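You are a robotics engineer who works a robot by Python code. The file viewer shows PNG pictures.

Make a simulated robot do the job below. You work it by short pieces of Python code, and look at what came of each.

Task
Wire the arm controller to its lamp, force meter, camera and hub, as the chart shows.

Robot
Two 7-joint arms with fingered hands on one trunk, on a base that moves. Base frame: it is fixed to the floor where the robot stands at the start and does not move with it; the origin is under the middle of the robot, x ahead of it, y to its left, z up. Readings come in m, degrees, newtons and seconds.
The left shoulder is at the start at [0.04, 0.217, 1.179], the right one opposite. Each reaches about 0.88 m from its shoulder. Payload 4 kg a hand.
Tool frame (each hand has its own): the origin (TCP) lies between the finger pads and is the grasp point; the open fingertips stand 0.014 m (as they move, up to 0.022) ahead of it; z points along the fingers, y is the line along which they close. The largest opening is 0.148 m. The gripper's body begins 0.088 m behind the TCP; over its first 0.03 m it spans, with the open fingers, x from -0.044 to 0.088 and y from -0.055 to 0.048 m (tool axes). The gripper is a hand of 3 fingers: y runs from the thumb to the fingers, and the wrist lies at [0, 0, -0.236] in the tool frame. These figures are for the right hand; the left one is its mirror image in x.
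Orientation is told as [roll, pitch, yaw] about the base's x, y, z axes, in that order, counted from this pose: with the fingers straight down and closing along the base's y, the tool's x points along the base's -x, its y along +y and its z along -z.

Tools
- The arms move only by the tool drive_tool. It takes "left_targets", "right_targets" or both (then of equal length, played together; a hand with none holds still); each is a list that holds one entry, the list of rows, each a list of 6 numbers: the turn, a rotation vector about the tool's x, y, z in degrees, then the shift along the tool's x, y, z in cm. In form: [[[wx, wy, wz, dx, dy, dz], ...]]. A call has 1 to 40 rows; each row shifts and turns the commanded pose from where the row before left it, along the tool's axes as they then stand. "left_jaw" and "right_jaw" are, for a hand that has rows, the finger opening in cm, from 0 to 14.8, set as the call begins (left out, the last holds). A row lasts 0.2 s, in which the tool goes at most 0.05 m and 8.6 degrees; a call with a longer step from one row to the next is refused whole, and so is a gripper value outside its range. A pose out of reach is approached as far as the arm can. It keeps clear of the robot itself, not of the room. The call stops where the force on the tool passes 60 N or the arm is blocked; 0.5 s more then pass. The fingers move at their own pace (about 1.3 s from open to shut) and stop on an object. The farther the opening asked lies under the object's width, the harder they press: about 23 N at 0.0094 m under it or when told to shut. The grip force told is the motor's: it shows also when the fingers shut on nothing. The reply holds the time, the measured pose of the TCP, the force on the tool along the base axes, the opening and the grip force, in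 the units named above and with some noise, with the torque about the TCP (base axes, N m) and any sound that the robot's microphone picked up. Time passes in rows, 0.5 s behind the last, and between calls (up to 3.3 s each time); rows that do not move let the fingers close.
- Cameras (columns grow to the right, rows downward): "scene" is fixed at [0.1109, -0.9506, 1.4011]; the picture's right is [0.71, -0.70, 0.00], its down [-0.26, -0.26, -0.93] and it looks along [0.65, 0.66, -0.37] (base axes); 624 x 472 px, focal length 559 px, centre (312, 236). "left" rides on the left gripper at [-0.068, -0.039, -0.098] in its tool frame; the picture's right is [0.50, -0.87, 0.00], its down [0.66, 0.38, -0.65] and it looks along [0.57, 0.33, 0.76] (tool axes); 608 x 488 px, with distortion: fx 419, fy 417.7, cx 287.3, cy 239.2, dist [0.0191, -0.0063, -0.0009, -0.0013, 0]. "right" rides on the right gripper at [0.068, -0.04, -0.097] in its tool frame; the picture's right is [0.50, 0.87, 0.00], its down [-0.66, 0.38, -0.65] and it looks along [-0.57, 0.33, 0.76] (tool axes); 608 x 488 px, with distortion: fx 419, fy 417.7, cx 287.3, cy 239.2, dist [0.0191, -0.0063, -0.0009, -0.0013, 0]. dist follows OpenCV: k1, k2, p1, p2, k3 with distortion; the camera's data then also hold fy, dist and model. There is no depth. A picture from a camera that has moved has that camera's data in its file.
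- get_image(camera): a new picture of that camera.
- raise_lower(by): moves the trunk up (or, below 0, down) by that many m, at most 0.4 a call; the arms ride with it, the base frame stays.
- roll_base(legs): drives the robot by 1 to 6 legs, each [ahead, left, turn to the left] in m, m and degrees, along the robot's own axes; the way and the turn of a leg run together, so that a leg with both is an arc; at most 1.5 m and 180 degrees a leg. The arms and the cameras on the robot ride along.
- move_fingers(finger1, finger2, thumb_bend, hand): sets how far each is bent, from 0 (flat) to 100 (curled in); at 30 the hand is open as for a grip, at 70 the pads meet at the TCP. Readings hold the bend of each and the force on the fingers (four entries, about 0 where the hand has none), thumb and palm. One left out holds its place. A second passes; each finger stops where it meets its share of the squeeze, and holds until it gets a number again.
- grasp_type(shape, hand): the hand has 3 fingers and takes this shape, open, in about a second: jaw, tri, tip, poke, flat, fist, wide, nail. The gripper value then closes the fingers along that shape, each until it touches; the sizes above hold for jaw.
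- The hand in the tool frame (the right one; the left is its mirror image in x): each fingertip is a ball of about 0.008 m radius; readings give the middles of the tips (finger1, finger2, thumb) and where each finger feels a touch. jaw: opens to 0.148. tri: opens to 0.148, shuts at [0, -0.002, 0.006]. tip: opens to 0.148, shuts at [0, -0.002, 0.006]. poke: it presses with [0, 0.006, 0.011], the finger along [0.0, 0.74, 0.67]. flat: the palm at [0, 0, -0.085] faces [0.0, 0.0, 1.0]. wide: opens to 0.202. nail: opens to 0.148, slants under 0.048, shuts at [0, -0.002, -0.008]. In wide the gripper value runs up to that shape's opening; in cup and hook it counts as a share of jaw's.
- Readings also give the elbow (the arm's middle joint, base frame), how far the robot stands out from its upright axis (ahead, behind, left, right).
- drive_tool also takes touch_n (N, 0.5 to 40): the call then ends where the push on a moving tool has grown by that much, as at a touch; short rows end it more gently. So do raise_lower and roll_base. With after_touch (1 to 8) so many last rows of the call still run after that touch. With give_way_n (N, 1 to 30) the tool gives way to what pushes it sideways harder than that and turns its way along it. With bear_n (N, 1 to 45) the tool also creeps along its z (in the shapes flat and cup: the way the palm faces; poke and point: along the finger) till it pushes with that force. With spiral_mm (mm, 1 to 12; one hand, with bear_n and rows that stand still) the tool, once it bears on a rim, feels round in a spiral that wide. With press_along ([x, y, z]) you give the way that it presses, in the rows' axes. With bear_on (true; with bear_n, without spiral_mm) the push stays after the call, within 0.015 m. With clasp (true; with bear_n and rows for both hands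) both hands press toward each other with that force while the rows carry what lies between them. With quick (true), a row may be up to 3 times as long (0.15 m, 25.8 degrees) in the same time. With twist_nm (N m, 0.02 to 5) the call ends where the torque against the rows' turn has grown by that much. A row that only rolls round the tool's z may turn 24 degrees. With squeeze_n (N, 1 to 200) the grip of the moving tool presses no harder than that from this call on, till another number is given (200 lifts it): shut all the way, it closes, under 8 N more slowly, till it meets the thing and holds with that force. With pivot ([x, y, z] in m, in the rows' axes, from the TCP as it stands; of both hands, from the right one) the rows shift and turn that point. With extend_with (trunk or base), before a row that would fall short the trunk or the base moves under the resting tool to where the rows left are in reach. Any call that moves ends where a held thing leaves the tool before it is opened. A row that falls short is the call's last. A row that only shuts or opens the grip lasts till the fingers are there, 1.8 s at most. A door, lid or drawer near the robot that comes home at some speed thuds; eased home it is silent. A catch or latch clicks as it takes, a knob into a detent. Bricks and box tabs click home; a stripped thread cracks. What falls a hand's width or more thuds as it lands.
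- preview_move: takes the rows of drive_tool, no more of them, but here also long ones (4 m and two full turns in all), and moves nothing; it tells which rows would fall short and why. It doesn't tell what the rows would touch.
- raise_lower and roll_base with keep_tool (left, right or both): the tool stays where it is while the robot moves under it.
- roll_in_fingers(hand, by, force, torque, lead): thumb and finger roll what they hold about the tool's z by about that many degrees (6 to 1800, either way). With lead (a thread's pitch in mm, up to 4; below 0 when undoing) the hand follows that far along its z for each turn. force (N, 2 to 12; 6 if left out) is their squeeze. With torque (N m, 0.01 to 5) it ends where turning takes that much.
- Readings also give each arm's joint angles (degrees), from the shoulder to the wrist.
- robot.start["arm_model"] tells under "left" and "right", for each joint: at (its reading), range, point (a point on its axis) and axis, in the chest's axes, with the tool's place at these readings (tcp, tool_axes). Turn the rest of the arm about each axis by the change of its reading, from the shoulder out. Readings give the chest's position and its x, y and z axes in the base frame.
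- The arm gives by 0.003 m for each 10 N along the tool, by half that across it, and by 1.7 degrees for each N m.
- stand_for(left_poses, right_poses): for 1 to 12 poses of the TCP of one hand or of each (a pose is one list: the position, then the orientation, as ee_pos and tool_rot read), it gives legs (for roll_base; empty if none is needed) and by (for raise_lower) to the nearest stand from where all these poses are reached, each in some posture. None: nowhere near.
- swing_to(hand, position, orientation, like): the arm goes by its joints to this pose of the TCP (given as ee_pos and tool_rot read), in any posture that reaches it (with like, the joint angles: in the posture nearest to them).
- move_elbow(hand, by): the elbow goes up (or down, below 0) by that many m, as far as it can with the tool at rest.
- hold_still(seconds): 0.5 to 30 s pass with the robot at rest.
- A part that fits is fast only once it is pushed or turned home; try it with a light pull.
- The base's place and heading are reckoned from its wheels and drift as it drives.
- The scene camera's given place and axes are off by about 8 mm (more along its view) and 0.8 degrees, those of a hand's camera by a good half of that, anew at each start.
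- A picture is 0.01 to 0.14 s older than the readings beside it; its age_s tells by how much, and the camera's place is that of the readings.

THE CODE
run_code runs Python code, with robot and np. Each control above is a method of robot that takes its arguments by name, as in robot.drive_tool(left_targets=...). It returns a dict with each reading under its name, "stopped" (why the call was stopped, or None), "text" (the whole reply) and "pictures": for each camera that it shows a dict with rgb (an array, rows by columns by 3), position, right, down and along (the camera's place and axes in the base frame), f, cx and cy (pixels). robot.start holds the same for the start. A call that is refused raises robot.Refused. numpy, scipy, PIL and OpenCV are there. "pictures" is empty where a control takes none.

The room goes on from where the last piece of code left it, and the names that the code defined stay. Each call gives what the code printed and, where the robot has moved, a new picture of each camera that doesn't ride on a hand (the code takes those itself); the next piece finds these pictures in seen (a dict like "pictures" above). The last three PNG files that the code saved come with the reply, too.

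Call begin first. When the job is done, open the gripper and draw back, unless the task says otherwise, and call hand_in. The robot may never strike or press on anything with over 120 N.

Request:
begin()

```text
The code runs in /workdir/runs/start0.
time: 0.0
left_ee_pos: [0.4418, 0.1004, 1.2201]
left_tool_rot: [0.0, 0.0, 0.0]
left_ft_force: [-1.4, -0.8, -0.2]
left_wrist_torque: [0.03, 0.0, 0.0]
left_opening: 0.1478
left_grasp_force: 0.1
left_shape: jaw
left_bend: [30.0, 30.0, 30.0]
left_finger forces: [0.1, 0.1, 0.0, 0.1, 0.1, 0.1]
left_fingertips: [[-0.0709, 0.0415, 0.0064], [0.0706, 0.0412, 0.0059], [-0.0003, -0.0822, 0.0061]]
left_joint angles: [126.3, 24.8, -91.7, 90.9, -102.2, 128.1, -66.5]
left_elbow: [0.319, 0.3417, 1.3829]
right_ee_pos: [0.3389, -0.179, 1.2147]
right_tool_rot: [0.2, 0.1, -0.1]
right_ft_force: [-0.5, 0.6, 0.1]
right_wrist_torque: [-0.02, 0.03, 0.01]
right_opening: 0.1481
right_grasp_force: 0.1
right_shape: jaw
right_bend: [30.0, 30.0, 30.0]
right_finger forces: [0.0, 0.0, 0.0, 0.0, 0.0, 0.1]
right_fingertips: [[0.0705, 0.0401, 0.0059], [-0.0703, 0.0406, 0.0063], [0.0002, -0.0816, 0.0059]]
right_joint angles: [120.2, 40.2, -72.4, 115.1, -107.6, 143.5, 119.5]
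right_elbow: [0.2911, -0.4293, 1.3397]
trunk travel left (down, up): [-0.35, 0.156]
robot x, y, heading: [0.0022, 0.0012, -0.1]
stands out: [0.536, 0.276, 0.407, 0.502]
chest position: [0.0044, -0.0014, 1.1789]
chest axes: [[1.0, 0.0, -0.0042], [0.0, 1.0, 0.0005], [0.0042, -0.0005, 1.0]]
at 0 s; pictures: scene
```

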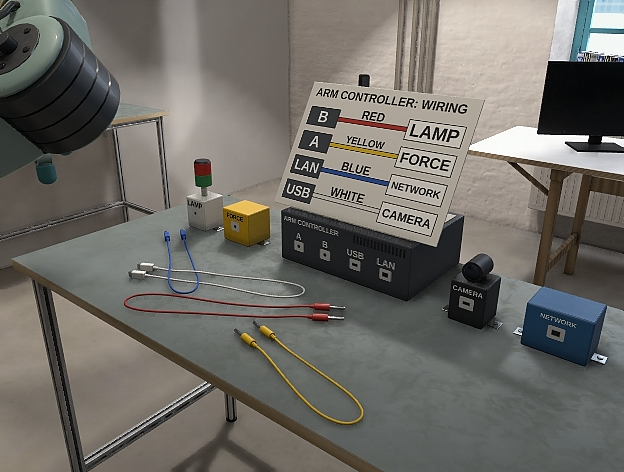

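```python
from PIL import Image
import cv2, json
print(robot.start.keys())
print(robot.start['arm_model'])
pics={}
for c in ['scene','left','right']:
    r=robot.get_image(camera=c)
    p=r['pictures'][c]; pics[c]=p
    print(c,{k:v for k,v in p.items() if k!='rgb'})
    im=Image.fromarray(p['rgb'])
    im.resize((im.width*2,im.height*2),Image.LANCZOS).save(f'{c}.png')
```

```text
dict_keys(['stopped', 'text', 'time', 'left_ee_pos', 'left_tool_rot', 'left_ft_force', 'left_wrist_torque', 'left_opening', 'left_grasp_force', 'left_shape', 'left_bend', 'left_finger forces', 'left_fingertips', 'left_joint angles', 'left_elbow', 'right_ee_pos', 'right_tool_rot', 'right_ft_force', 'right_wrist_torque', 'right_opening', 'right_grasp_force', 'right_shape', 'right_bend', 'right_finger forces', 'right_fingertips', 'right_joint angles', 'right_elbow', 'trunk travel left (down, up)', 'robot x, y, heading', 'stands out', 'chest position', 'chest axes', 'pictures', 'arm_model'])
{'left': {'at': [126.32, 24.85, -91.73, 90.93, -102.24, 128.14, -66.47], 'range': [[-66.0, 170.0], [-23.0, 147.0], [-147.0, 147.0], [2.0, 144.0], [-164.0, 164.0], [-164.0, 164.0], [-172.0, 172.0]], 'point': [[0.0351, 0.1469, 0.0009], [0.0351, 0.2171, 0.0009], [0.115, 0.2632, 0.0601], [0.312, 0.3434, 0.205], [0.3646, 0.2744, 0.2407], [0.4295, 0.1018, 0.2818], [0.4298, 0.1016, 0.2268]], 'axis': [[0.0, -1.0, 0.0005], [-0.5956, 0.0004, 0.8033], [-0.7289, -0.4204, -0.5403], [0.5852, 0.027, -0.8105], [-0.3434, 0.9136, -0.2175], [0.3424, 0.7953, 0.5003], [-0.0064, 0.0026, 1.0]], 'slides': [False, False, False, False, False, False, False], 'tcp': [0.431, 0.1012, 0.0461], 'tool_axes': [[-1.0, -0.0002, -0.0064], [-0.0002, 1.0, -0.0026], [0.0064, -0.0026, -1.0]]}, 'right': {'at': [120.24, 40.2, -72.42, 115.07, -107.56, 143.47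, 119.54], 'range': [[-66.0, 170.0], [-23.0, 147.0], [-147.0, 147.0], [2.0, 144.0], [-164.0, 164.0], [-164.0, 164.0], [-172.0, 172.0]], 'point': [[0.0351, -0.1459, 0.001], [0.0351, -0.216, 0.0011], [0.1072, -0.2867, 0.0436], [0.2869, -0.4298, 0.1599], [0.3152, -0.3551, 0.2092], [0.327, -0.1789, 0.276], [0.3273, -0.1788, 0.221]], 'axis': [[0.0, -1.0, 0.0005], [0.5072, -0.0004, -0.8618], [0.6583, -0.6452, 0.3877], [-0.6515, -0.2303, 0.7228], [0.0627, 0.9332, 0.3538], [-0.4227, 0.7547, -0.5018], [0.0061, 0.0012, -1.0]], 'slides': [False, False, False, False, False, False, False], 'tcp': [0.3284, -0.1786, 0.0403], 'tool_axes': [[-1.0, 0.0016, -0.0061], [0.0016, 1.0, 0.0012], [0.0061, 0.0012, -1.0]]}}
scene {'position': array([ 0.1109, -0.9506,  1.4011]), 'right': array([ 0.7134, -0.7007,  0.    ]), 'down': array([-0.2574, -0.2621, -0.9301]), 'along': array([ 0.6517,  0.6636, -0.3673]), 'f': 559.2, 'cx': 312.0, 'cy': 236.0, 'age_s': 0.044}
left {'position': array([0.509 , 0.0612, 1.3168]), 'right': array([-0.4991, -0.8665,  0.0023]), 'down': array([-0.6542,  0.3785,  0.6548]), 'along': array([-0.5683,  0.3254, -0.7558]), 'f': 419.0, 'cx': 287.3, 'cy': 239.2, 'fy': 417.7, 'dist': array([ 0.0191, -0.0063, -0.0009, -0.0013,  0.    ]), 'model': 'radial', 'age_s': 0.031}
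right {'position': array([ 0.2689, -0.2202,  1.3126]), 'right': array([-0.499 ,  0.8666,  0.0015]), 'down': array([0.6571, 0.3772, 0.6526]), 'along': array([ 0.565 ,  0.3267, -0.7577]), 'f': 419.0, 'cx': 287.3, 'cy': 239.2, 'fy': 417.7, 'dist': array([ 0.0191, -0.0063, -0.0009, -0.0013,  0.    ]), 'model': 'radial', 'age_s': 0.053}
at 0 s; pictures: scene.png, left.png, right.png
```

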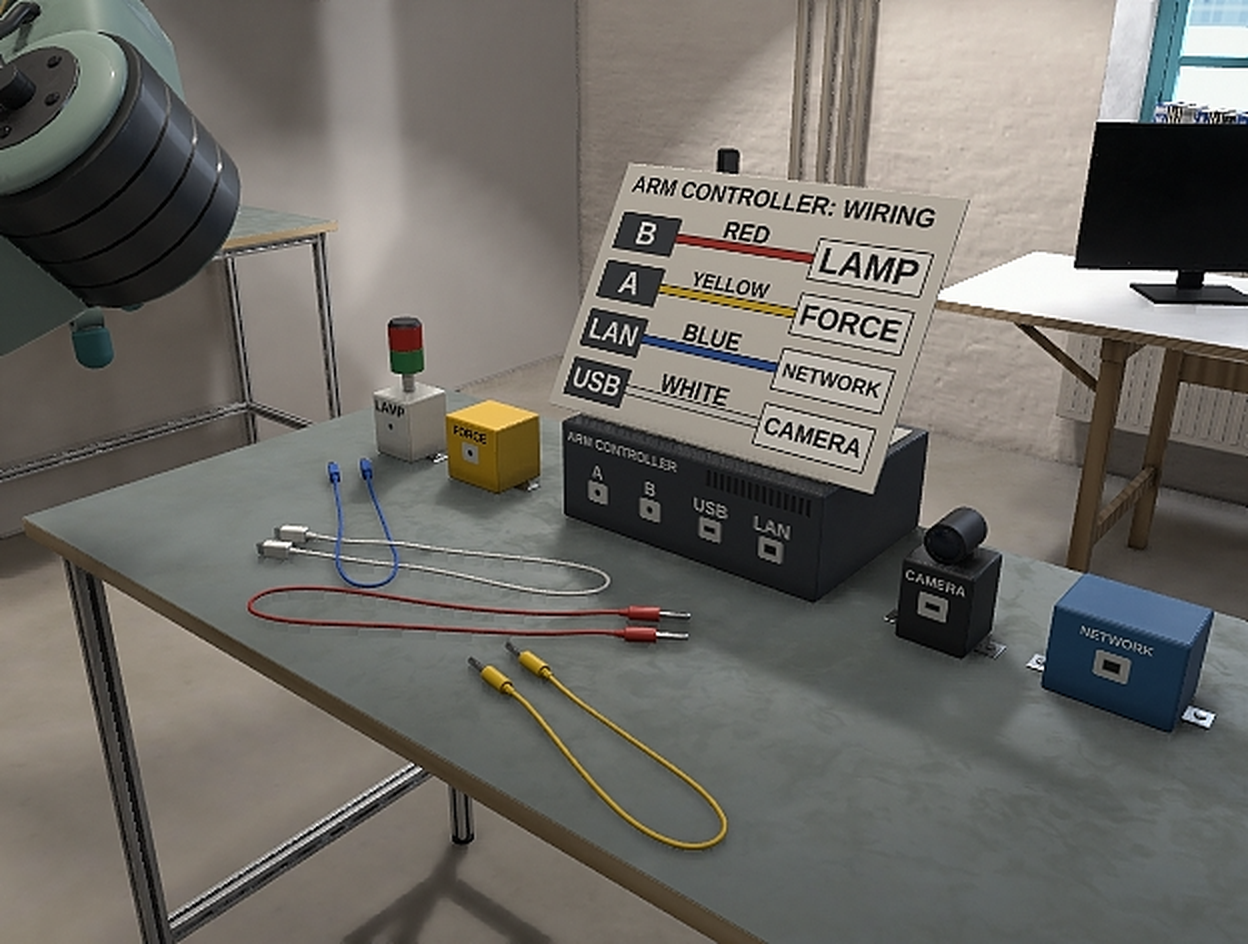

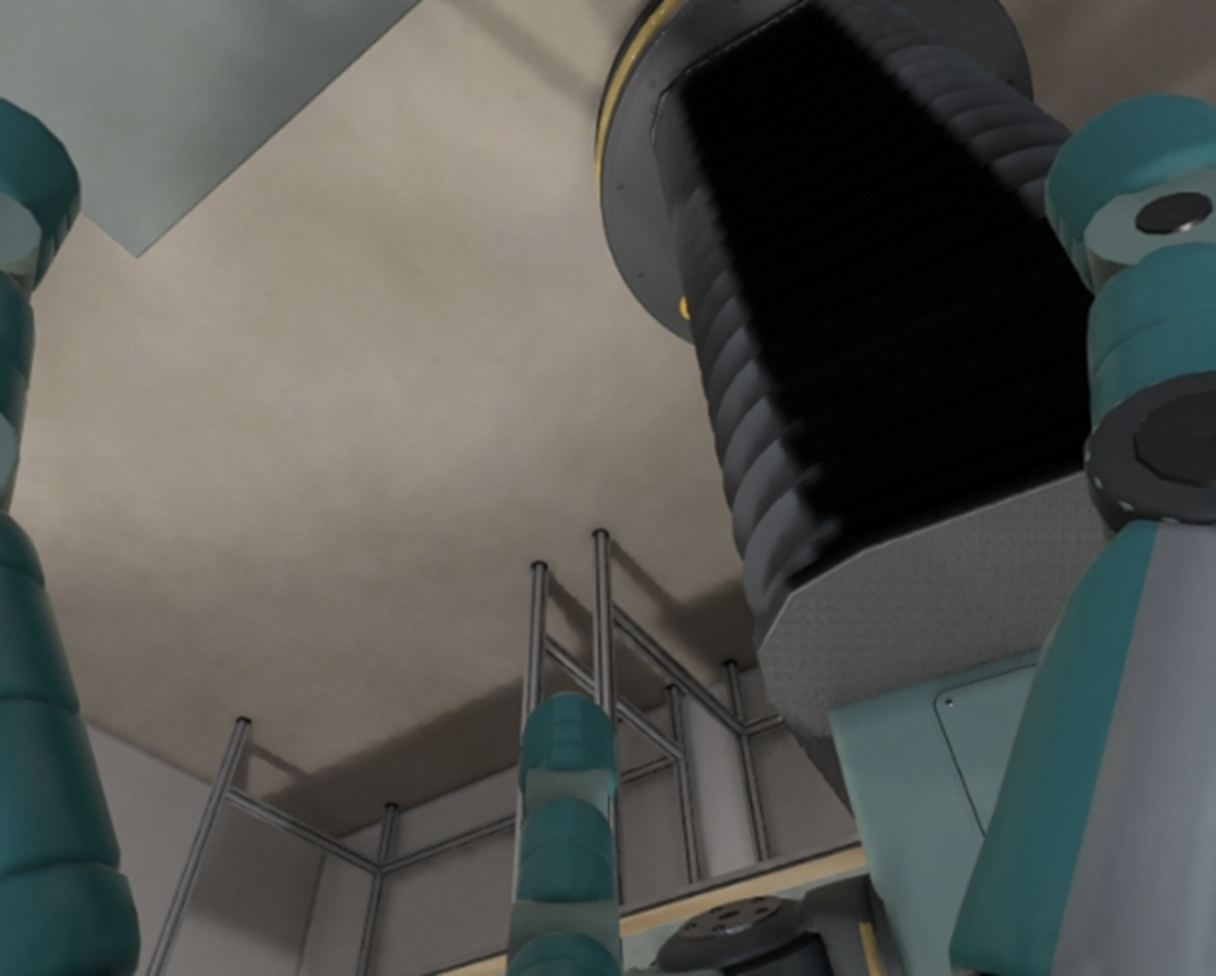

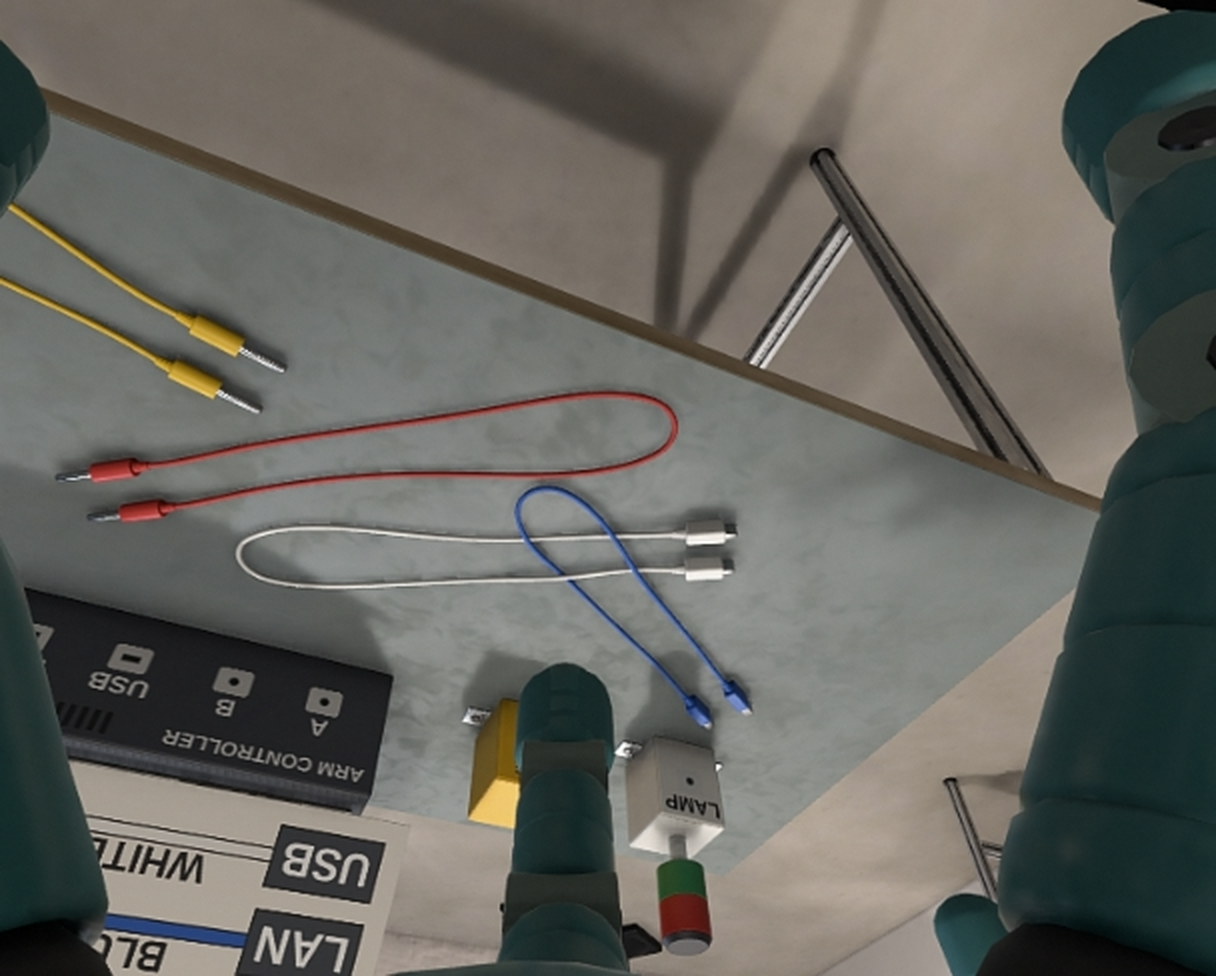

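```python
from scipy.spatial.transform import Rotation as Rot
np.set_printoptions(precision=4,suppress=True,linewidth=150)
def ray(p,u,v):
    fx=p['f']; fy=p.get('fy',fx)
    if 'dist' in p:
        K=np.array([[fx,0,p['cx']],[0,fy,p['cy']],[0,0,1.]])
        x,y=cv2.undistortPoints(np.array([[[u,v]]],float),K,np.array(p['dist'],float))[0,0]
    else:
        x=(u-p['cx'])/fx; y=(v-p['cy'])/fy
    d=np.array(p['right'])*x+np.array(p['down'])*y+np.array(p['along'])
    return np.array(p['position'],float),d/np.linalg.norm(d)
def proj(p,X):
    X=np.atleast_2d(X)-np.array(p['position'])
    c=np.stack([X@p['right'],X@p['down'],X@p['along']],1)
    fx=p['f']; fy=p.get('fy',fx)
    K=np.array([[fx,0,p['cx']],[0,fy,p['cy']],[0,0,1.]])
    uv,_=cv2.projectPoints(c,np.zeros(3),np.zeros(3),K,np.array(p.get('dist',np.zeros(5)),float))
    return uv[:,0].squeeze()
def tri(obs):
    A=np.zeros((3,3));b=np.zeros(3);rs=[]
    for p,u,v in obs:
        o,d=ray(p,u,v); M=np.eye(3)-np.outer(d,d); A+=M;b+=M@o;rs.append((o,M))
    X=np.linalg.solve(A,b)
    return X,np.array([np.linalg.norm(M@(X-o)) for o,M in rs])
def onz(p,u,v,z):
    o,d=ray(p,u,v); return o+d*(z-o[2])/d[2]
S=pics['scene'];Rr=pics['right']
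pairs={'A':((598,492),(324,702)),'B':((650,510),(234,682)),'USB':((710,530),(131,658)),'lamp':((391,426),(690,781)),
'red1':((645,613),(142,512)),'red2':((640,635),(114,470)),'y1':((534,663),(194,378)),'y2':((496,678),(216,334)),
'w1':((292,534),(704,568)),'w2':((276,549),(706,532)),'b1':((366,467),(697,709)),'b2':((334,471),(736,695)),'corner':((24,518),(1100,510))}
for k,(a,b) in pairs.items():
    print(k,*tri([(S,a[0]/2,a[1]/2),(Rr,b[0]/2,b[1]/2)]))
```

```text
A [ 0.8978 -0.1019  0.9109] [0.0095 0.0095]
B [ 0.9081 -0.174   0.9089] [0.0086 0.0086]
USB [ 0.9178 -0.2525  0.9076] [0.0084 0.0084]
lamp [0.8412 0.2277 0.9199] [0.0113 0.0113]
red1 [ 0.7896 -0.2832  0.8722] [0.0072 0.0072]
red2 [ 0.7579 -0.3081  0.8715] [0.0067 0.0067]
y1 [ 0.6521 -0.2791  0.8737] [0.0073 0.0073]
y2 [ 0.6122 -0.2753  0.8744] [0.0071 0.0071]
w1 [0.622  0.0907 0.8887] [0.0069 0.0069]
w2 [0.5915 0.0703 0.8879] [0.0071 0.0071]
b1 [0.7787 0.1941 0.8904] [0.0114 0.0114]
b2 [0.7432 0.21   0.891 ] [0.0111 0.0111]
corner [0.4113 0.2375 0.9328] [0.002 0.002]
at 0 s; pictures: none, as the robot has not moved
```

```python
R0=np.diag([-1.,1,-1])
def rpy2R(r): return Rot.from_euler('xyz',r,degrees=True).as_matrix()@R0
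def R2rpy(R): return Rot.from_matrix(R@R0.T).as_euler('xyz',degrees=True)
last=dict(robot.start)
def upd(r):
    global last
    last.update(r); return r
def pose(h,r=None):
    r=r or last
    return np.array(r[h+'_ee_pos'],float),rpy2R(r[h+'_tool_rot'])
def jaw(h,cm,n=1,**k):
    return upd(robot.drive_tool(**{h+'_targets':[[[0]*6]*n],h+'_jaw':cm},**k))
for sh in ['jaw','tip','nail','tri']:
    r=upd(robot.grasp_type(shape=sh,hand='right'))
    for o in [6,4,3,2,1,0]:
        r=jaw('right',o)
        print(sh,o,r['right_opening'],r['right_bend'],r['right_fingertips'],r['right_grasp_force'])
print(r['text'])
print(r['pictures'].keys())
```

```text
jaw 6 0.0587 [54.0, 54.0, 54.0] [[0.0316, 0.0196, 0.0059], [-0.0313, 0.0192, 0.006], [0.0005, -0.0377, 0.006]] 0.0
jaw 4 0.0397 [59.0, 59.0, 59.0] [[0.024, 0.0137, 0.0049], [-0.0239, 0.0139, 0.0055], [-0.0005, -0.0286, 0.0055]] 0.0
jaw 3 0.031 [63.0, 63.0, 61.0] [[0.0191, 0.0109, 0.0064], [-0.0198, 0.0105, 0.0053], [-0.0005, -0.0229, 0.005]] 0.2
jaw 2 0.02 [67.0, 67.0, 64.0] [[0.0128, 0.0078, 0.0051], [-0.013, 0.0071, 0.0044], [0.0002, -0.0161, 0.0046]] 0.0
jaw 1 0.0101 [68.0, 68.0, 67.0] [[0.0116, 0.0055, 0.0063], [-0.0111, 0.0061, 0.0066], [-0.0002, -0.0131, 0.0057]] 0.0
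jaw 0 0.0001 [71.0, 71.0, 70.0] [[0.0046, 0.0037, 0.006], [-0.0045, 0.0046, 0.0063], [0.0, -0.0043, 0.0065]] 23.4
tip 6 0.0589 [54.0, 54.0, 54.0] [[0.0329, 0.0181, 0.0071], [-0.0325, 0.0181, 0.0057], [-0.0002, -0.0376, 0.0068]] 0.1
tip 4 0.0402 [60.0, 60.0, 59.0] [[0.0231, 0.0125, 0.0046], [-0.0229, 0.0128, 0.0046], [0.0001, -0.0263, 0.006]] 0.0
tip 3 0.0299 [62.0, 62.0, 62.0] [[0.019, 0.0109, 0.0059], [-0.0193, 0.011, 0.0065], [0.0001, -0.0223, 0.0058]] 0.1
tip 2 0.019 [71.0, 71.0, 66.0] [[0.0072, 0.0034, 0.0021], [-0.0064, 0.0036, 0.0017], [-0.0004, -0.0117, 0.0029]] 0.0
tip 1 0.0104 [69.0, 69.0, 67.0] [[0.0087, 0.0046, 0.0048], [-0.0089, 0.0045, 0.0053], [0.0002, -0.0109, 0.0045]] 0.1
tip 0 0.0 [71.0, 71.0, 70.0] [[0.0048, 0.0037, 0.0051], [-0.0051, 0.0042, 0.0046], [-0.0002, -0.0048, 0.0061]] 22.7
nail 6 0.0583 [60.0, 60.0, 49.0] [[0.027, 0.0168, -0.003], [-0.027, 0.0163, -0.0031], [-0.0007, -0.0338, -0.0003]] 0.1
nail 4 0.0398 [65.0, 65.0, 52.0] [[0.0236, 0.0127, -0.0093], [-0.0225, 0.0126, -0.0095], [-0.0003, -0.0289, -0.0085]] 0.1
nail 3 0.0289 [68.0, 68.0, 55.0] [[0.0187, 0.0113, -0.0086], [-0.0175, 0.0112, -0.0086], [-0.0005, -0.0228, -0.008]] 0.1
nail 2 0.0178 [72.0, 72.0, 58.0] [[0.0125, 0.0064, -0.0099], [-0.0132, 0.0072, -0.0089], [-0.0005, -0.0166, -0.009]] 0.0
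nail 1 0.0092 [73.0, 73.0, 61.0] [[0.0104, 0.0061, -0.008], [-0.0108, 0.0058, -0.0077], [0.0001, -0.0138, -0.0073]] 0.0
nail 0 0.0 [75.0, 75.0, 85.0] [[0.0046, 0.0027, -0.0088], [-0.0058, 0.0038, -0.0093], [-0.0002, -0.0052, -0.0093]] 22.8
tri 6 0.0598 [54.0, 54.0, 53.0] [[0.0335, 0.019, 0.0063], [-0.0331, 0.0172, 0.006], [0.0004, -0.0383, 0.0062]] 0.0
tri 4 0.0382 [59.0, 59.0, 60.0] [[0.024, 0.012, 0.0059], [-0.0238, 0.0143, 0.0058], [-0.0004, -0.0281, 0.0068]] 0.2
tri 3 0.0294 [63.0, 63.0, 62.0] [[0.0187, 0.0109, 0.0055], [-0.0197, 0.0115, 0.0055], [0.0005, -0.0229, 0.0063]] 0.0
tri 2 0.0203 [70.0, 70.0, 65.0] [[0.0101, 0.0055, 0.0031], [-0.01, 0.0058, 0.0022], [0.0002, -0.014, 0.0036]] 0.1
tri 1 0.0103 [71.0, 71.0, 67.0] [[0.0068, 0.0037, 0.0033], [-0.0068, 0.0048, 0.0036], [-0.0001, -0.0102, 0.0045]] 0.0
tri 0 0.0 [70.0, 70.0, 70.0] [[0.0066, 0.0031, 0.0059], [-0.0043, 0.0037, 0.006], [0.0002, -0.0053, 0.0064]] 23.2
time: 36.0
left_ee_pos: [0.4419, 0.1007, 1.2201]
left_tool_rot: [0.0, 0.1, 0.0]
left_ft_force: [0.0, -0.4, -0.8]
left_mean force: [0.14, 0.31, 0.16]
left_wrist_torque: [-0.01, 0.0, 0.0]
left_opening: 0.1478
left_grasp_force: 0.1
left_shape: jaw
left_bend: [30.0, 30.0, 30.0]
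left_finger forces: [0.0, 0.0, 0.0, 0.1, 0.0, 0.1]
left_fingertips: [[-0.0709, 0.0415, 0.0064], [0.0706, 0.0412, 0.0059], [-0.0003, -0.0822, 0.0061]]
left_joint angles: [126.3, 24.9, -91.8, 90.9, -102.2, 128.2, -66.6]
left_elbow: [0.319, 0.3417, 1.3829]
right_ee_pos: [0.337, -0.1803, 1.216]
right_tool_rot: [0.2, 0.2, -0.1]
right_ft_force: [-0.4, 0.0, -0.4]
right_mean force: [-0.1, 0.08, 0.03]
right_wrist_torque: [-0.01, 0.01, 0.0]
right_opening: 0.0
right_grasp_force: 23.2
right_shape: tri
right_bend: [70.0, 70.0, 70.0]
right_finger forces: [0.0, 0.1, 0.0, 0.0, 0.1, 0.0]
right_fingertips: [[0.0066, 0.0031, 0.0059], [-0.0043, 0.0037, 0.006], [0.0002, -0.0053, 0.0064]]
right_joint angles: [120.2, 40.1, -72.2, 115.2, -107.4, 143.5, 119.8]
right_elbow: [0.2924, -0.4289, 1.3367]
right joints allow a turn about the tool's z of: [60.0, -290.0]
trunk travel left (down, up): [-0.35, 0.156]
robot x, y, heading: [0.0022, 0.0012, -0.1]
stands out: [0.536, 0.276, 0.407, 0.502]
chest position: [0.0044, -0.0014, 1.1789]
chest axes: [[1.0, 0.0, -0.0042], [0.0, 1.0, 0.0004], [0.0042, -0.0004, 1.0]]
dict_keys([])
at 36 s; pictures: scene
```

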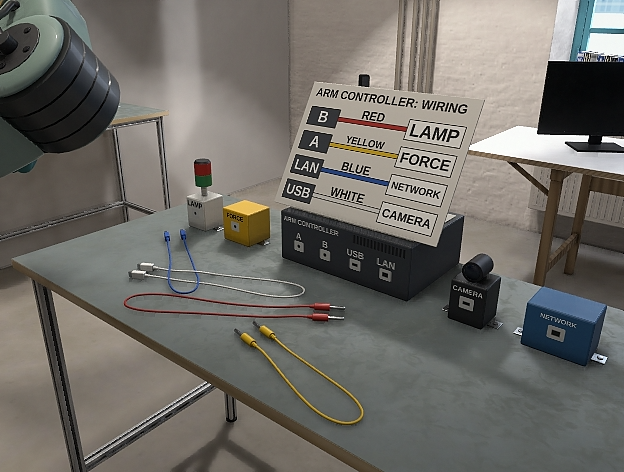

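```python
for k,uv in {'corner':(24,516),'edge':(770,942),'net':(1112,667),'cam':(932,608),'LAN':(770,549),'force':(470,453),'netBL':(1042,686),'netBR':(1172,730),'ctlBL':(565,515),'ctlBR':(815,601),'ctlBack':(920,525)}.items():
    z=0.91 if k in('net','cam','LAN','force') else 0.868
    print(k,onz(S,uv[0]/2,uv[1]/2,z))
for uv in [(50,112),(1100,512),(750,850)]:
    print(onz(Rr,uv[0]/2,uv[1]/2,0.868))
def rows_between(p0,Ra,p1,Rb,step=0.03,ang=6.,nmin=1):
    rv=Rot.from_matrix(Ra.T@Rb).as_rotvec()
    n=max(nmin,int(np.ceil(np.linalg.norm(p1-p0)/step)),int(np.ceil(np.degrees(np.linalg.norm(rv))/ang)))
    rows=[];R=Ra.copy();dR=Rot.from_rotvec(rv/n).as_matrix()
    for i in range(n):
        d=R.T@((p1-p0)/n)*100
        rows.append([*np.degrees(rv/n).tolist(),*d.tolist()]);R=R@dR
    return rows
def goto(h,p=None,R=None,step=0.03,ang=6.,quiet=False,jawcm=None,settle=0,**k):
    p0,Ra=pose(h)
    p=p0 if p is None else np.array(p,float)
    if R is None: R=Ra
    R=np.array(R,float)
    if R.shape==(3,): R=rpy2R(R)
    rows=rows_between(p0,Ra,p,R,step,ang)+[[0]*6]*settle
    for i in range(0,len(rows),40):
        a={h+'_targets':[rows[i:i+40]]}
        if jawcm is not None: a[h+'_jaw']=jawcm
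        r=upd(robot.drive_tool(**a,**k))
        if r['stopped']: break
    p2,R2=pose(h)
    if not quiet or r['stopped']:
        print(h,'at',p2,r[h+'_tool_rot'],'err mm',np.round((p2-p)*1000,1),'deg',round(np.degrees(Rot.from_matrix(R2.T@R).magnitude()),2),'F',r[h+'_ft_force'],'stop',r['stopped'])
    return r
def prev(h,p,R):
    p0,Ra=pose(h); R=np.array(R,float)
    if R.shape==(3,): R=rpy2R(R)
    rows=rows_between(p0,Ra,np.array(p,float),R,0.05,10)
    return robot.preview_move(**{h+'_targets':[rows]})['text']
print(robot.stand_for(right_poses=[[0.93,-0.66,0.92,0,-30,7.5],[0.88,-0.1,0.92,0,-30,7.5],[0.82,0.23,0.92,0,-30,7.5]])['text'])
print(robot.stand_for(right_poses=[[0.93,-0.66,0.92,0,-30,7.5],[0.88,-0.1,0.92,0,-30,7.5]],left_poses=[[0.82,0.23,0.92,0,30,187.5]])['text'])
print(rpy2R([0,-30,0]))
```

```text
corner [0.4526 0.4078 0.868 ]
edge [ 0.5586 -0.6258  0.868 ]
net [ 0.9625 -0.6611  0.91  ]
cam [ 0.946  -0.5021  0.91  ]
LAN [ 0.9388 -0.3197  0.91  ]
force [0.8903 0.1176 0.91  ]
netBL [ 0.9606 -0.6069  0.868 ]
netBR [ 0.9738 -0.7126  0.868 ]
ctlBL [ 0.91   -0.0373  0.868 ]
ctlBR [ 0.9465 -0.3736  0.868 ]
ctlBack [ 1.1843 -0.3471  0.868 ]
[ 0.5203 -0.3793  0.868 ]
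[0.4393 0.3173 0.868 ]
[0.9839 0.4215 0.868 ]
legs: [[0.3, -0.15, 0.0], [0.0, 0.0, 60.0]]
by: -0.1
legs: [[0.3, -0.225, 0.0], [0.0, 0.0, 15.0]]
by: -0.2
[[-0.866  0.     0.5  ]
 [ 0.     1.     0.   ]
 [-0.5    0.    -0.866]]
at 36 s; pictures: scene
```

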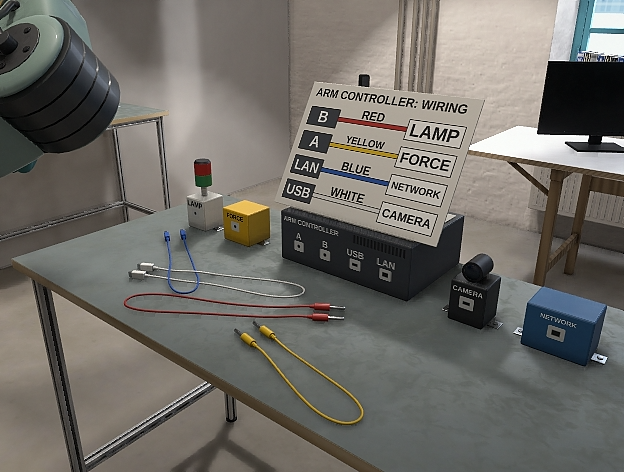

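```python
from scipy.optimize import least_squares
AM=robot.start['arm_model']
def fk(h,q,chest=None):
    m=AM[h]; T=np.eye(4); pts=[]
    for i in range(7):
        a=np.array(m['axis'][i]);a/=np.linalg.norm(a);c=np.array(m['point'][i])
        pts.append(T[:3,:3]@c+T[:3,3])
        Ri=Rot.from_rotvec(a*np.radians(q[i]-m['at'][i])).as_matrix()
        Ti=np.eye(4);Ti[:3,:3]=Ri;Ti[:3,3]=c-Ri@c;T=T@Ti
    p=T[:3,:3]@np.array(m['tcp'])+T[:3,3]; R=T[:3,:3]@np.array(m['tool_axes']).T
    if chest is None: chest=(np.array(last['chest position']),np.array(last['chest axes']).T)
    c,C=chest
    return C@p+c,C@R,np.array(pts)@C.T+c
print(fk('right',last['right_joint angles']),pose('right'))
def ik(h,p,R,q0=None,chest=None,wreg=1e-4):
    R=np.array(R,float)
    if R.shape==(3,): R=rpy2R(R)
    rg=np.array(AM[h]['range']); q0=np.array(last[h+'_joint angles'] if q0 is None else q0,float)
    q0=np.clip(q0,rg[:,0]+4,rg[:,1]-4)
    def f(q):
        a,b,_=fk(h,q,chest)
        return np.r_[(a-p)*10,Rot.from_matrix(b@R.T).as_rotvec()*2,(q-q0)*wreg]
    s=least_squares(f,q0,bounds=(rg[:,0]+3,rg[:,1]-3),max_nfev=40)
    return s.x,np.linalg.norm(s.fun[:6])
def chest_at(x,y,hd,z): return (np.array([x,y,z]),Rot.from_euler('z',hd,degrees=True).as_matrix())
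for cz in [1.18,1.1]:
  for bx in [0.2,0.26]:
    ch=chest_at(bx,-0.15,6.5,cz)
    for nm,h,p,o in [('net','right',[0.94,-0.66,0.91],[0,-30,6.5]),('LAN','right',[0.91,-0.32,0.91],[0,-30,6.5]),('A','right',[0.88,-0.1,0.91],[0,-30,6.5]),('lampL','left',[0.84,0.24,0.91],[0,30,186.5]),('AL','left',[0.88,-0.1,0.91],[0,30,186.5])]:
        q0=[60,20,-60,60,-60,90,100] if h=='right' else [60,20,-60,60,-60,90,100]
        q,e=ik(h,np.array(p),o,chest=ch)
        print(cz,bx,nm,np.round(q),round(e,3),fk(h,q,ch)[2][3])
```

```text
(array([ 0.3317, -0.1793,  1.218 ]), array([[-1.    ,  0.0008,  0.0012],
       [ 0.0008,  1.    ,  0.0017],
       [-0.0012,  0.0017, -1.    ]]), array([[ 0.0395, -0.1473,  1.1797],
       [ 0.0395, -0.2174,  1.1798],
       [ 0.1119, -0.288 ,  1.2219],
       [ 0.2923, -0.4308,  1.3375],
       [ 0.3204, -0.356 ,  1.3868],
       [ 0.3315, -0.1798,  1.4537],
       [ 0.3315, -0.1796,  1.3987]])) (array([ 0.337 , -0.1803,  1.216 ]), array([[-1.    ,  0.0018, -0.0035],
       [ 0.0017,  1.    ,  0.0035],
       [ 0.0035,  0.0035, -1.    ]]))
1.18 0.2 net [ 81.  40. -81.  11. -97.  69.  37.] 0.015 [ 0.5777 -0.5381  1.1428]
1.18 0.2 LAN [  78.   37.  -82.   79. -143.   79.  113.] 0.0 [ 0.5847 -0.5194  1.124 ]
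1.18 0.2 A [  82.   10.  -88.   69. -150.   87.  129.] 0.0 [ 0.6222 -0.3542  1.1298]
1.18 0.2 lampL [  73.   43.  -73.   78. -143.   80.  103.] 0.0 [0.4618 0.326  1.1078]
1.18 0.2 AL [  78.    1.  -80.   61. -158.   92.  124.] 0.0 [0.5695 0.0884 1.1107]
1.18 0.26 net [  74.   62.  -76.   56. -111.   66.   64.] 0.0 [ 0.5458 -0.6452  1.1349]
1.18 0.26 LAN [  78.   43.  -84.   96. -148.   84.  123.] 0.0 [ 0.6245 -0.5559  1.1256]
1.18 0.26 A [  83.   14.  -92.   87. -154.   93.  139.] 0.0 [ 0.6827 -0.38    1.1369]
1.18 0.26 lampL [  74.   52.  -79.   95. -144.   81.  113.] 0.001 [0.4797 0.3641 1.1197]
1.18 0.26 AL [  79.    8.  -85.   81. -161.  100.  134.] 0.0 [0.6252 0.1299 1.1124]
1.1 0.2 net [  89.   43.  -75.   18. -113.   79.   40.] 0.001 [ 0.5697 -0.5556  1.1034]
1.1 0.2 LAN [  87.   37.  -82.   80. -139.   87.  109.] 0.0 [ 0.5883 -0.5219  1.0897]
1.1 0.2 A [  90.   11.  -87.   71. -145.   93.  124.] 0.0 [ 0.6258 -0.3564  1.1014]
1.1 0.2 lampL [  81.   43.  -71.   79. -143.   91.   98.] 0.0 [0.4674 0.3283 1.0644]
1.1 0.2 AL [  84.    1.  -76.   63. -159.  102.  117.] 0.0 [0.5752 0.0895 1.0728]
1.1 0.26 net [  85.   63.  -78.   58. -115.   77.   62.] 0.0 [ 0.5456 -0.6488  1.0912]
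1.1 0.26 LAN [  89.   44.  -87.   97. -141.   90.  120.] 0.0 [ 0.628  -0.5584  1.1001]
1.1 0.26 A [  90.   14.  -87.   88. -150.  101.  133.] 0.0 [ 0.6853 -0.3814  1.1016]
1.1 0.26 lampL [  72.   50.  -60.   96. -151.  101.   99.] 0.0 [0.4881 0.3575 1.0377]
1.1 0.26 AL [  84.    8.  -79.   83. -161.  110.  126.] 0.0 [0.6307 0.1293 1.0721]
at 36 s; pictures: none, as the robot has not moved
```

```python
shots=[]
def snap(h,save=None,scale=2):
    r=upd(robot.get_image(camera=h)); p=dict(r['pictures'][h])
    if h!='scene':
        p['tcp']=pose(h); p['hand']=h; p['tips']=np.array(last[h+'_fingertips']); p['base']=last['robot x, y, heading']
    shots.append(p); p['id']=len(shots)-1
    if save:
        im=Image.fromarray(p['rgb']); im.resize((int(im.width*scale),int(im.height*scale)),Image.LANCZOS).save(save+'.png')
    print('shot',p['id'],h)
    return p
upd(robot.grasp_type(shape='jaw',hand='right'))
goto('left',[0.46,0.25,1.2],[0,20,40])
L1=snap('left','l1')
print(robot.get_image(camera='left')['text'])
```

```text
left at [0.4593 0.2505 1.2   ] [-0.3, 20.0, 39.9] err mm [-0.7  0.5  0. ] deg 0.28 F [-0.2, 0.7, -0.4] stop None
shot 0 left
taken
at 39 s; pictures: scene, l1.png
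```

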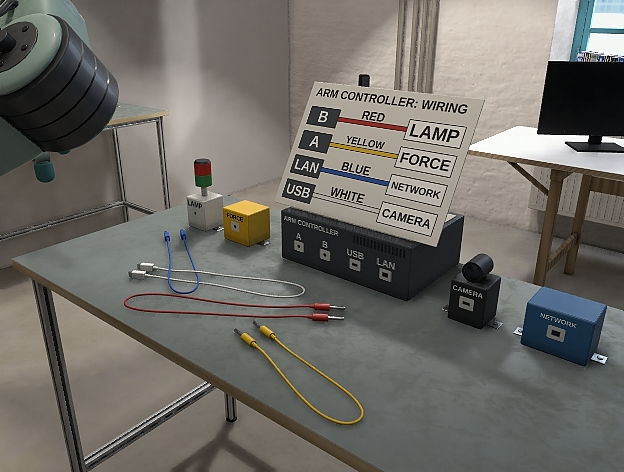

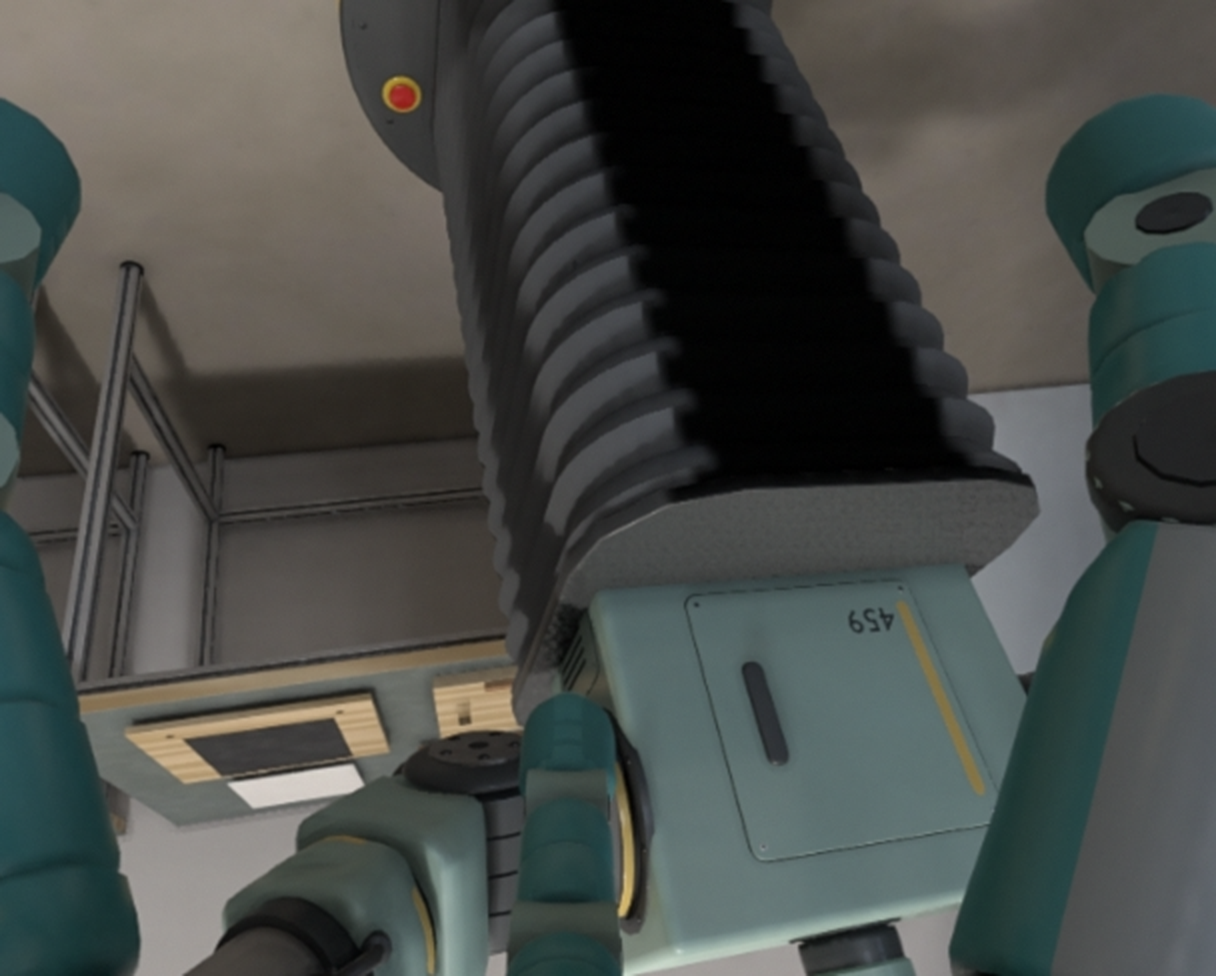

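```python
L0=pics['left']
print(tri([(L0,950/2,702/2),(L1,697/2,604/2)]))
print(tri([(L0,832/2,712/2),(L1,594/2,592/2)]))
X,_=tri([(L0,862/2,551/2),(L1,668/2,505/2)]);print(X,_)
X2,_=tri([(L0,832/2,712/2),(L1,594/2,592/2)])
for uv in [(745,490),(960,479),(1030,487),(668,505),(570,578)]:
    print(onz(L1,uv[0]/2,uv[1]/2,X2[2]))
```

```text
(array([0.1069, 0.0778, 1.0764]), array([0.0008, 0.0008]))
(array([0.0938, 0.1374, 1.056 ]), array([0.0017, 0.0017]))
[0.1535 0.0927 1.0196] [0.0119 0.0119]
[0.2063 0.0784 1.056 ]
[ 0.2068 -0.0574  1.056 ]
[ 0.1933 -0.1167  1.056 ]
[0.1946 0.1191 1.056 ]
[0.113  0.1573 1.056 ]
at 39 s; pictures: none, as the robot has not moved
```

```python
goto('left',[0.40,0.27,1.2],[0,0,110])
goto('left',[0.38,0.27,1.2],[0,0,180])
r=upd(robot.roll_base(legs=[[0,-0.17,0],[0,0,6.5],[0.23,-0.026,0]]))
print(r['text'])
a=snap('right','r');b=snap('left','l')
```

```text
left at [0.3983 0.2677 1.2003] [0.4, 0.0, 110.0] err mm [-1.7 -2.3  0.3] deg 0.4 F [0.4, 0.2, -0.7] stop None
left at [0.3805 0.2712 1.2022] [-0.2, -0.1, -179.8] err mm [0.5 1.2 2.2] deg 0.3 F [-0.7, 0.3, 0.4] stop None
time: 50.3
left_ee_pos: [0.5782, 0.1441, 1.2013]
left_tool_rot: [-0.2, 0.1, -173.8]
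left_ft_force: [0.5, -0.8, -0.6]
left_wrist_torque: [0.0, -0.01, -0.02]
left_opening: 0.1478
left_grasp_force: 0.1
left_shape: jaw
left_bend: [30.0, 30.0, 30.0]
left_finger forces: [0.1, 0.1, 0.1, 0.0, 0.0, 0.1]
left_fingertips: [[-0.0709, 0.0415, 0.0064], [0.0706, 0.0412, 0.0059], [-0.0003, -0.0822, 0.0061]]
left_joint angles: [124.1, 52.3, -85.0, 109.4, -116.8, 145.9, 95.7]
left_elbow: [0.4159, 0.3434, 1.3212]
right_ee_pos: [0.5837, -0.308, 1.2153]
right_tool_rot: [0.1, 0.3, 6.1]
right_ft_force: [-0.4, -0.3, -0.6]
right_wrist_torque: [0.0, 0.03, -0.01]
right_opening: 0.1471
right_grasp_force: 0.2
right_shape: jaw
right_bend: [30.0, 30.0, 31.0]
right_finger forces: [0.0, 0.0, 0.1, 0.1, 0.0, 0.0]
right_fingertips: [[0.0717, 0.0411, 0.0066], [-0.0712, 0.0409, 0.0053], [0.0004, -0.0821, 0.0061]]
right_joint angles: [120.1, 40.1, -72.3, 115.1, -107.4, 143.4, 119.8]
right_elbow: [0.5651, -0.5625, 1.3371]
trunk travel left (down, up): [-0.351, 0.155]
robot x, y, heading: [0.2279, -0.1684, 6.2]
stands out: [0.465, 0.276, 0.556, 0.501]
chest position: [0.2325, -0.1666, 1.1799]
chest axes: [[0.9941, 0.1082, -0.0051], [-0.1082, 0.9941, -0.0002], [0.005, 0.0007, 1.0]]
shot 1 right
shot 2 left
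at 50 s; pictures: scene, r.png, l.png
```

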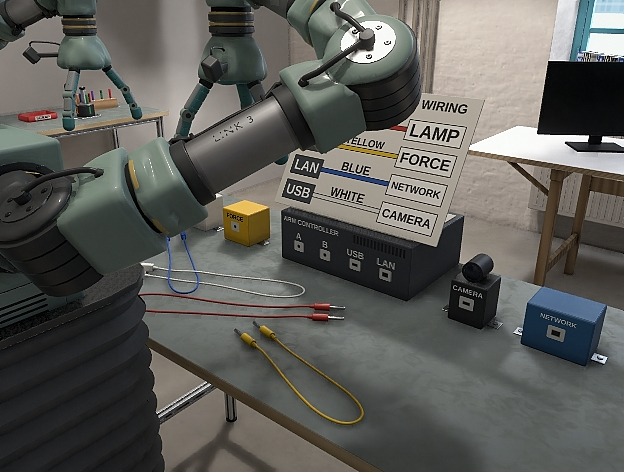

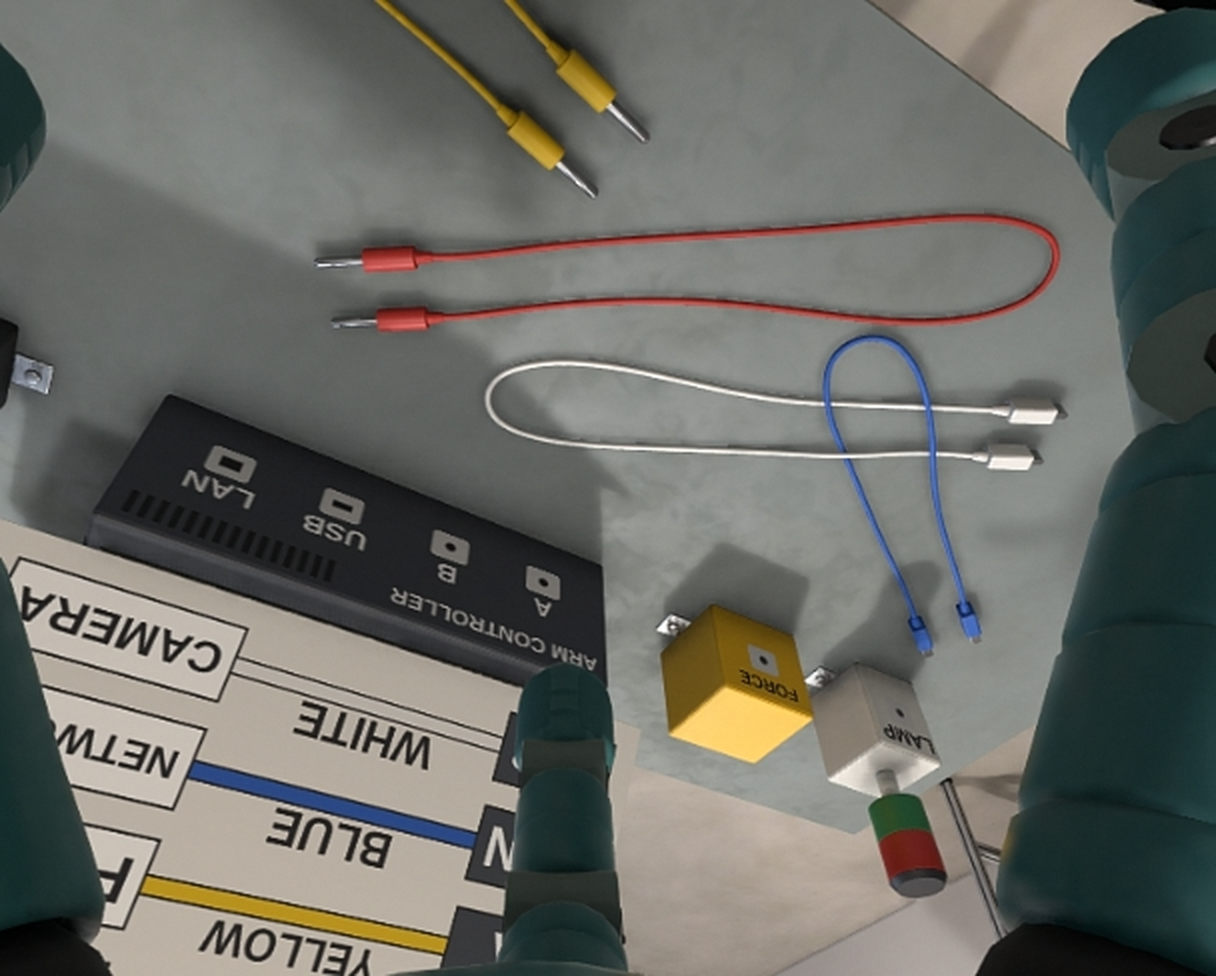

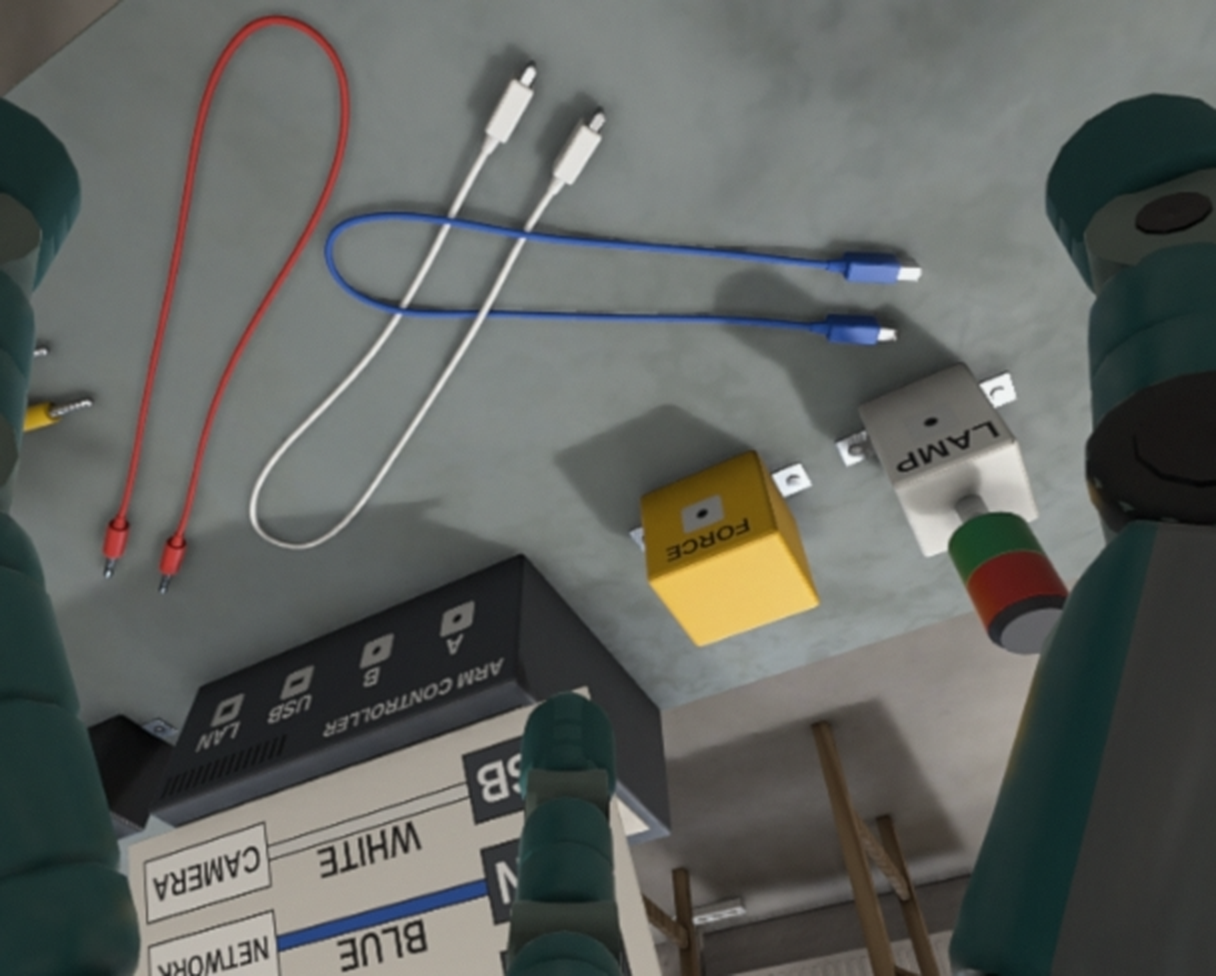

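```python
CAMT={}
for h,p in (('right',a),('left',b)):
    P,R=p['tcp']
    CAMT[h]=(R.T@(p['position']-P),R.T@np.array([p['right'],p['down'],p['along']]).T)
print(CAMT)
def lookpos(h,target,dist,R):
    R=np.array(R,float)
    if R.shape==(3,): R=rpy2R(R)
    t,C=CAMT[h]
    return np.array(target)-dist*(R@C[:,2])-R@t
def crop(p,u,v,w=60,h=None,s=8,name='c',grid=True):
    h=h or w
    u0=int(round(u-w));v0=int(round(v-h))
    im=Image.fromarray(p['rgb']).crop((u0,v0,u0+2*w,v0+2*h)).resize((2*w*s,2*h*s),Image.BICUBIC)
    if name: im.save(name+'.png')
    print('crop origin',u0,v0,'scale',s)
    return im
for k,(ua,ub) in {'w1':((1010,457),(579,151)),'w2':((1033,412),(509,108)),'b1':((919,635),(853,329)),'b2':((969,620),(871,267)),'lamp':((899,712),(931,422)),'force':((763,660),(702,513)),'A':((543,582),(457,619)),'B':((450,547),(376,651)),'USB':((342,506),(298,682)),'LAN':((231,464),(228,711))}.items():
    print(k,*tri([(a,ua[0]/2,ua[1]/2),(b,ub[0]/2,ub[1]/2)]))
tw=np.array([0.62,0.105,0.875])
p=lookpos('left',tw,0.2,[0,0,170]);print(p)
print(prev('left',p,[0,0,170]))
```

```text
{'right': (array([ 0.069 , -0.0393, -0.0964]), array([[ 0.5007, -0.6557, -0.5652],
       [ 0.8656,  0.3781,  0.3282],
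       [-0.0015, -0.6536,  0.7569]])), 'left': (array([-0.0695, -0.0393, -0.0971]), array([[ 0.5024,  0.6542,  0.5652],
       [-0.8646,  0.38  ,  0.3288],
       [ 0.0003, -0.6539,  0.7565]]))}
w1 [0.6439 0.1153 0.8568] [0.005 0.005]
w2 [0.6104 0.0921 0.8582] [0.0046 0.0046]
b1 [0.8083 0.223  0.8571] [0.0041 0.0041]
b2 [0.7711 0.2405 0.8577] [0.0046 0.0046]
lamp [0.8647 0.2481 0.8943] [0.0047 0.0047]
force [0.8805 0.0997 0.8943] [0.0043 0.0043]
A [ 0.9081 -0.0991  0.8949] [0.0047 0.0047]
B [ 0.9157 -0.1737  0.8953] [0.0045 0.0045]
USB [ 0.9253 -0.2527  0.8942] [0.0044 0.0044]
LAN [ 0.9327 -0.327   0.8954] [0.0048 0.0048]
[0.5818 0.1386 0.9292]
every row is in reach
left fingertips at the last pose, as now bent (base frame): [[0.503, 0.111, 0.923], [0.643, 0.086, 0.923], [0.595, 0.219, 0.923]]
at 50 s; pictures: scene
```

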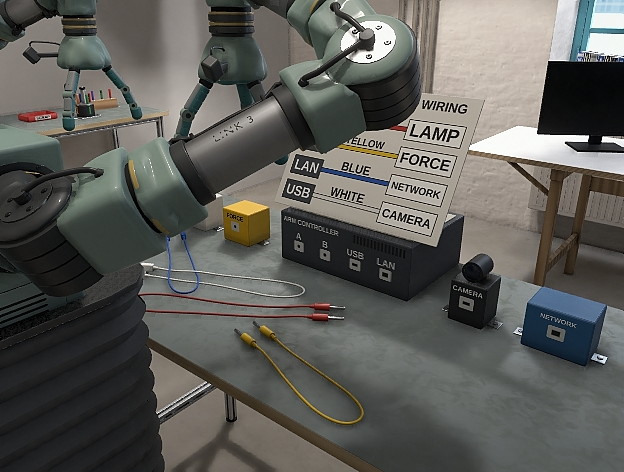

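```python
tw=np.array([0.627,0.105,0.858])
goto('left',lookpos('left',tw,0.2,[0,0,170]),[0,0,170],settle=2)
s1=snap('left','l1')
goto('left',lookpos('left',tw,0.2,[0,0,110]),[0,0,110],settle=2)
s2=snap('left','l2')
goto('left',lookpos('left',tw,0.2,[0,0,50]),[0,0,50],settle=2)
s3=snap('left','l3')
print(last['left_joint angles'])
```

```text
left at [0.5875 0.1388 0.9111] [0.1, 0.2, 170.0] err mm [-1.3  0.2 -1.1] deg 0.22 F [0.3, -0.1, -0.4] stop None
shot 3 left
left at [0.6361 0.1541 0.9119] [0.4, -0.2, 110.0] err mm [-0.9 -0.8 -0.3] deg 0.45 F [-0.2, -0.4, 0.0] stop None
shot 4 left
left at [0.6758 0.1218 0.9132] [-0.2, -0.5, 50.1] err mm [0.6 0.5 1. ] deg 0.55 F [-0.5, -0.1, 0.8] stop None
shot 5 left
[94.8, 46.7, -103.0, 108.0, -119.4, 95.6, -14.0]
at 58 s; pictures: scene, l1.png, l2.png, l3.png
```

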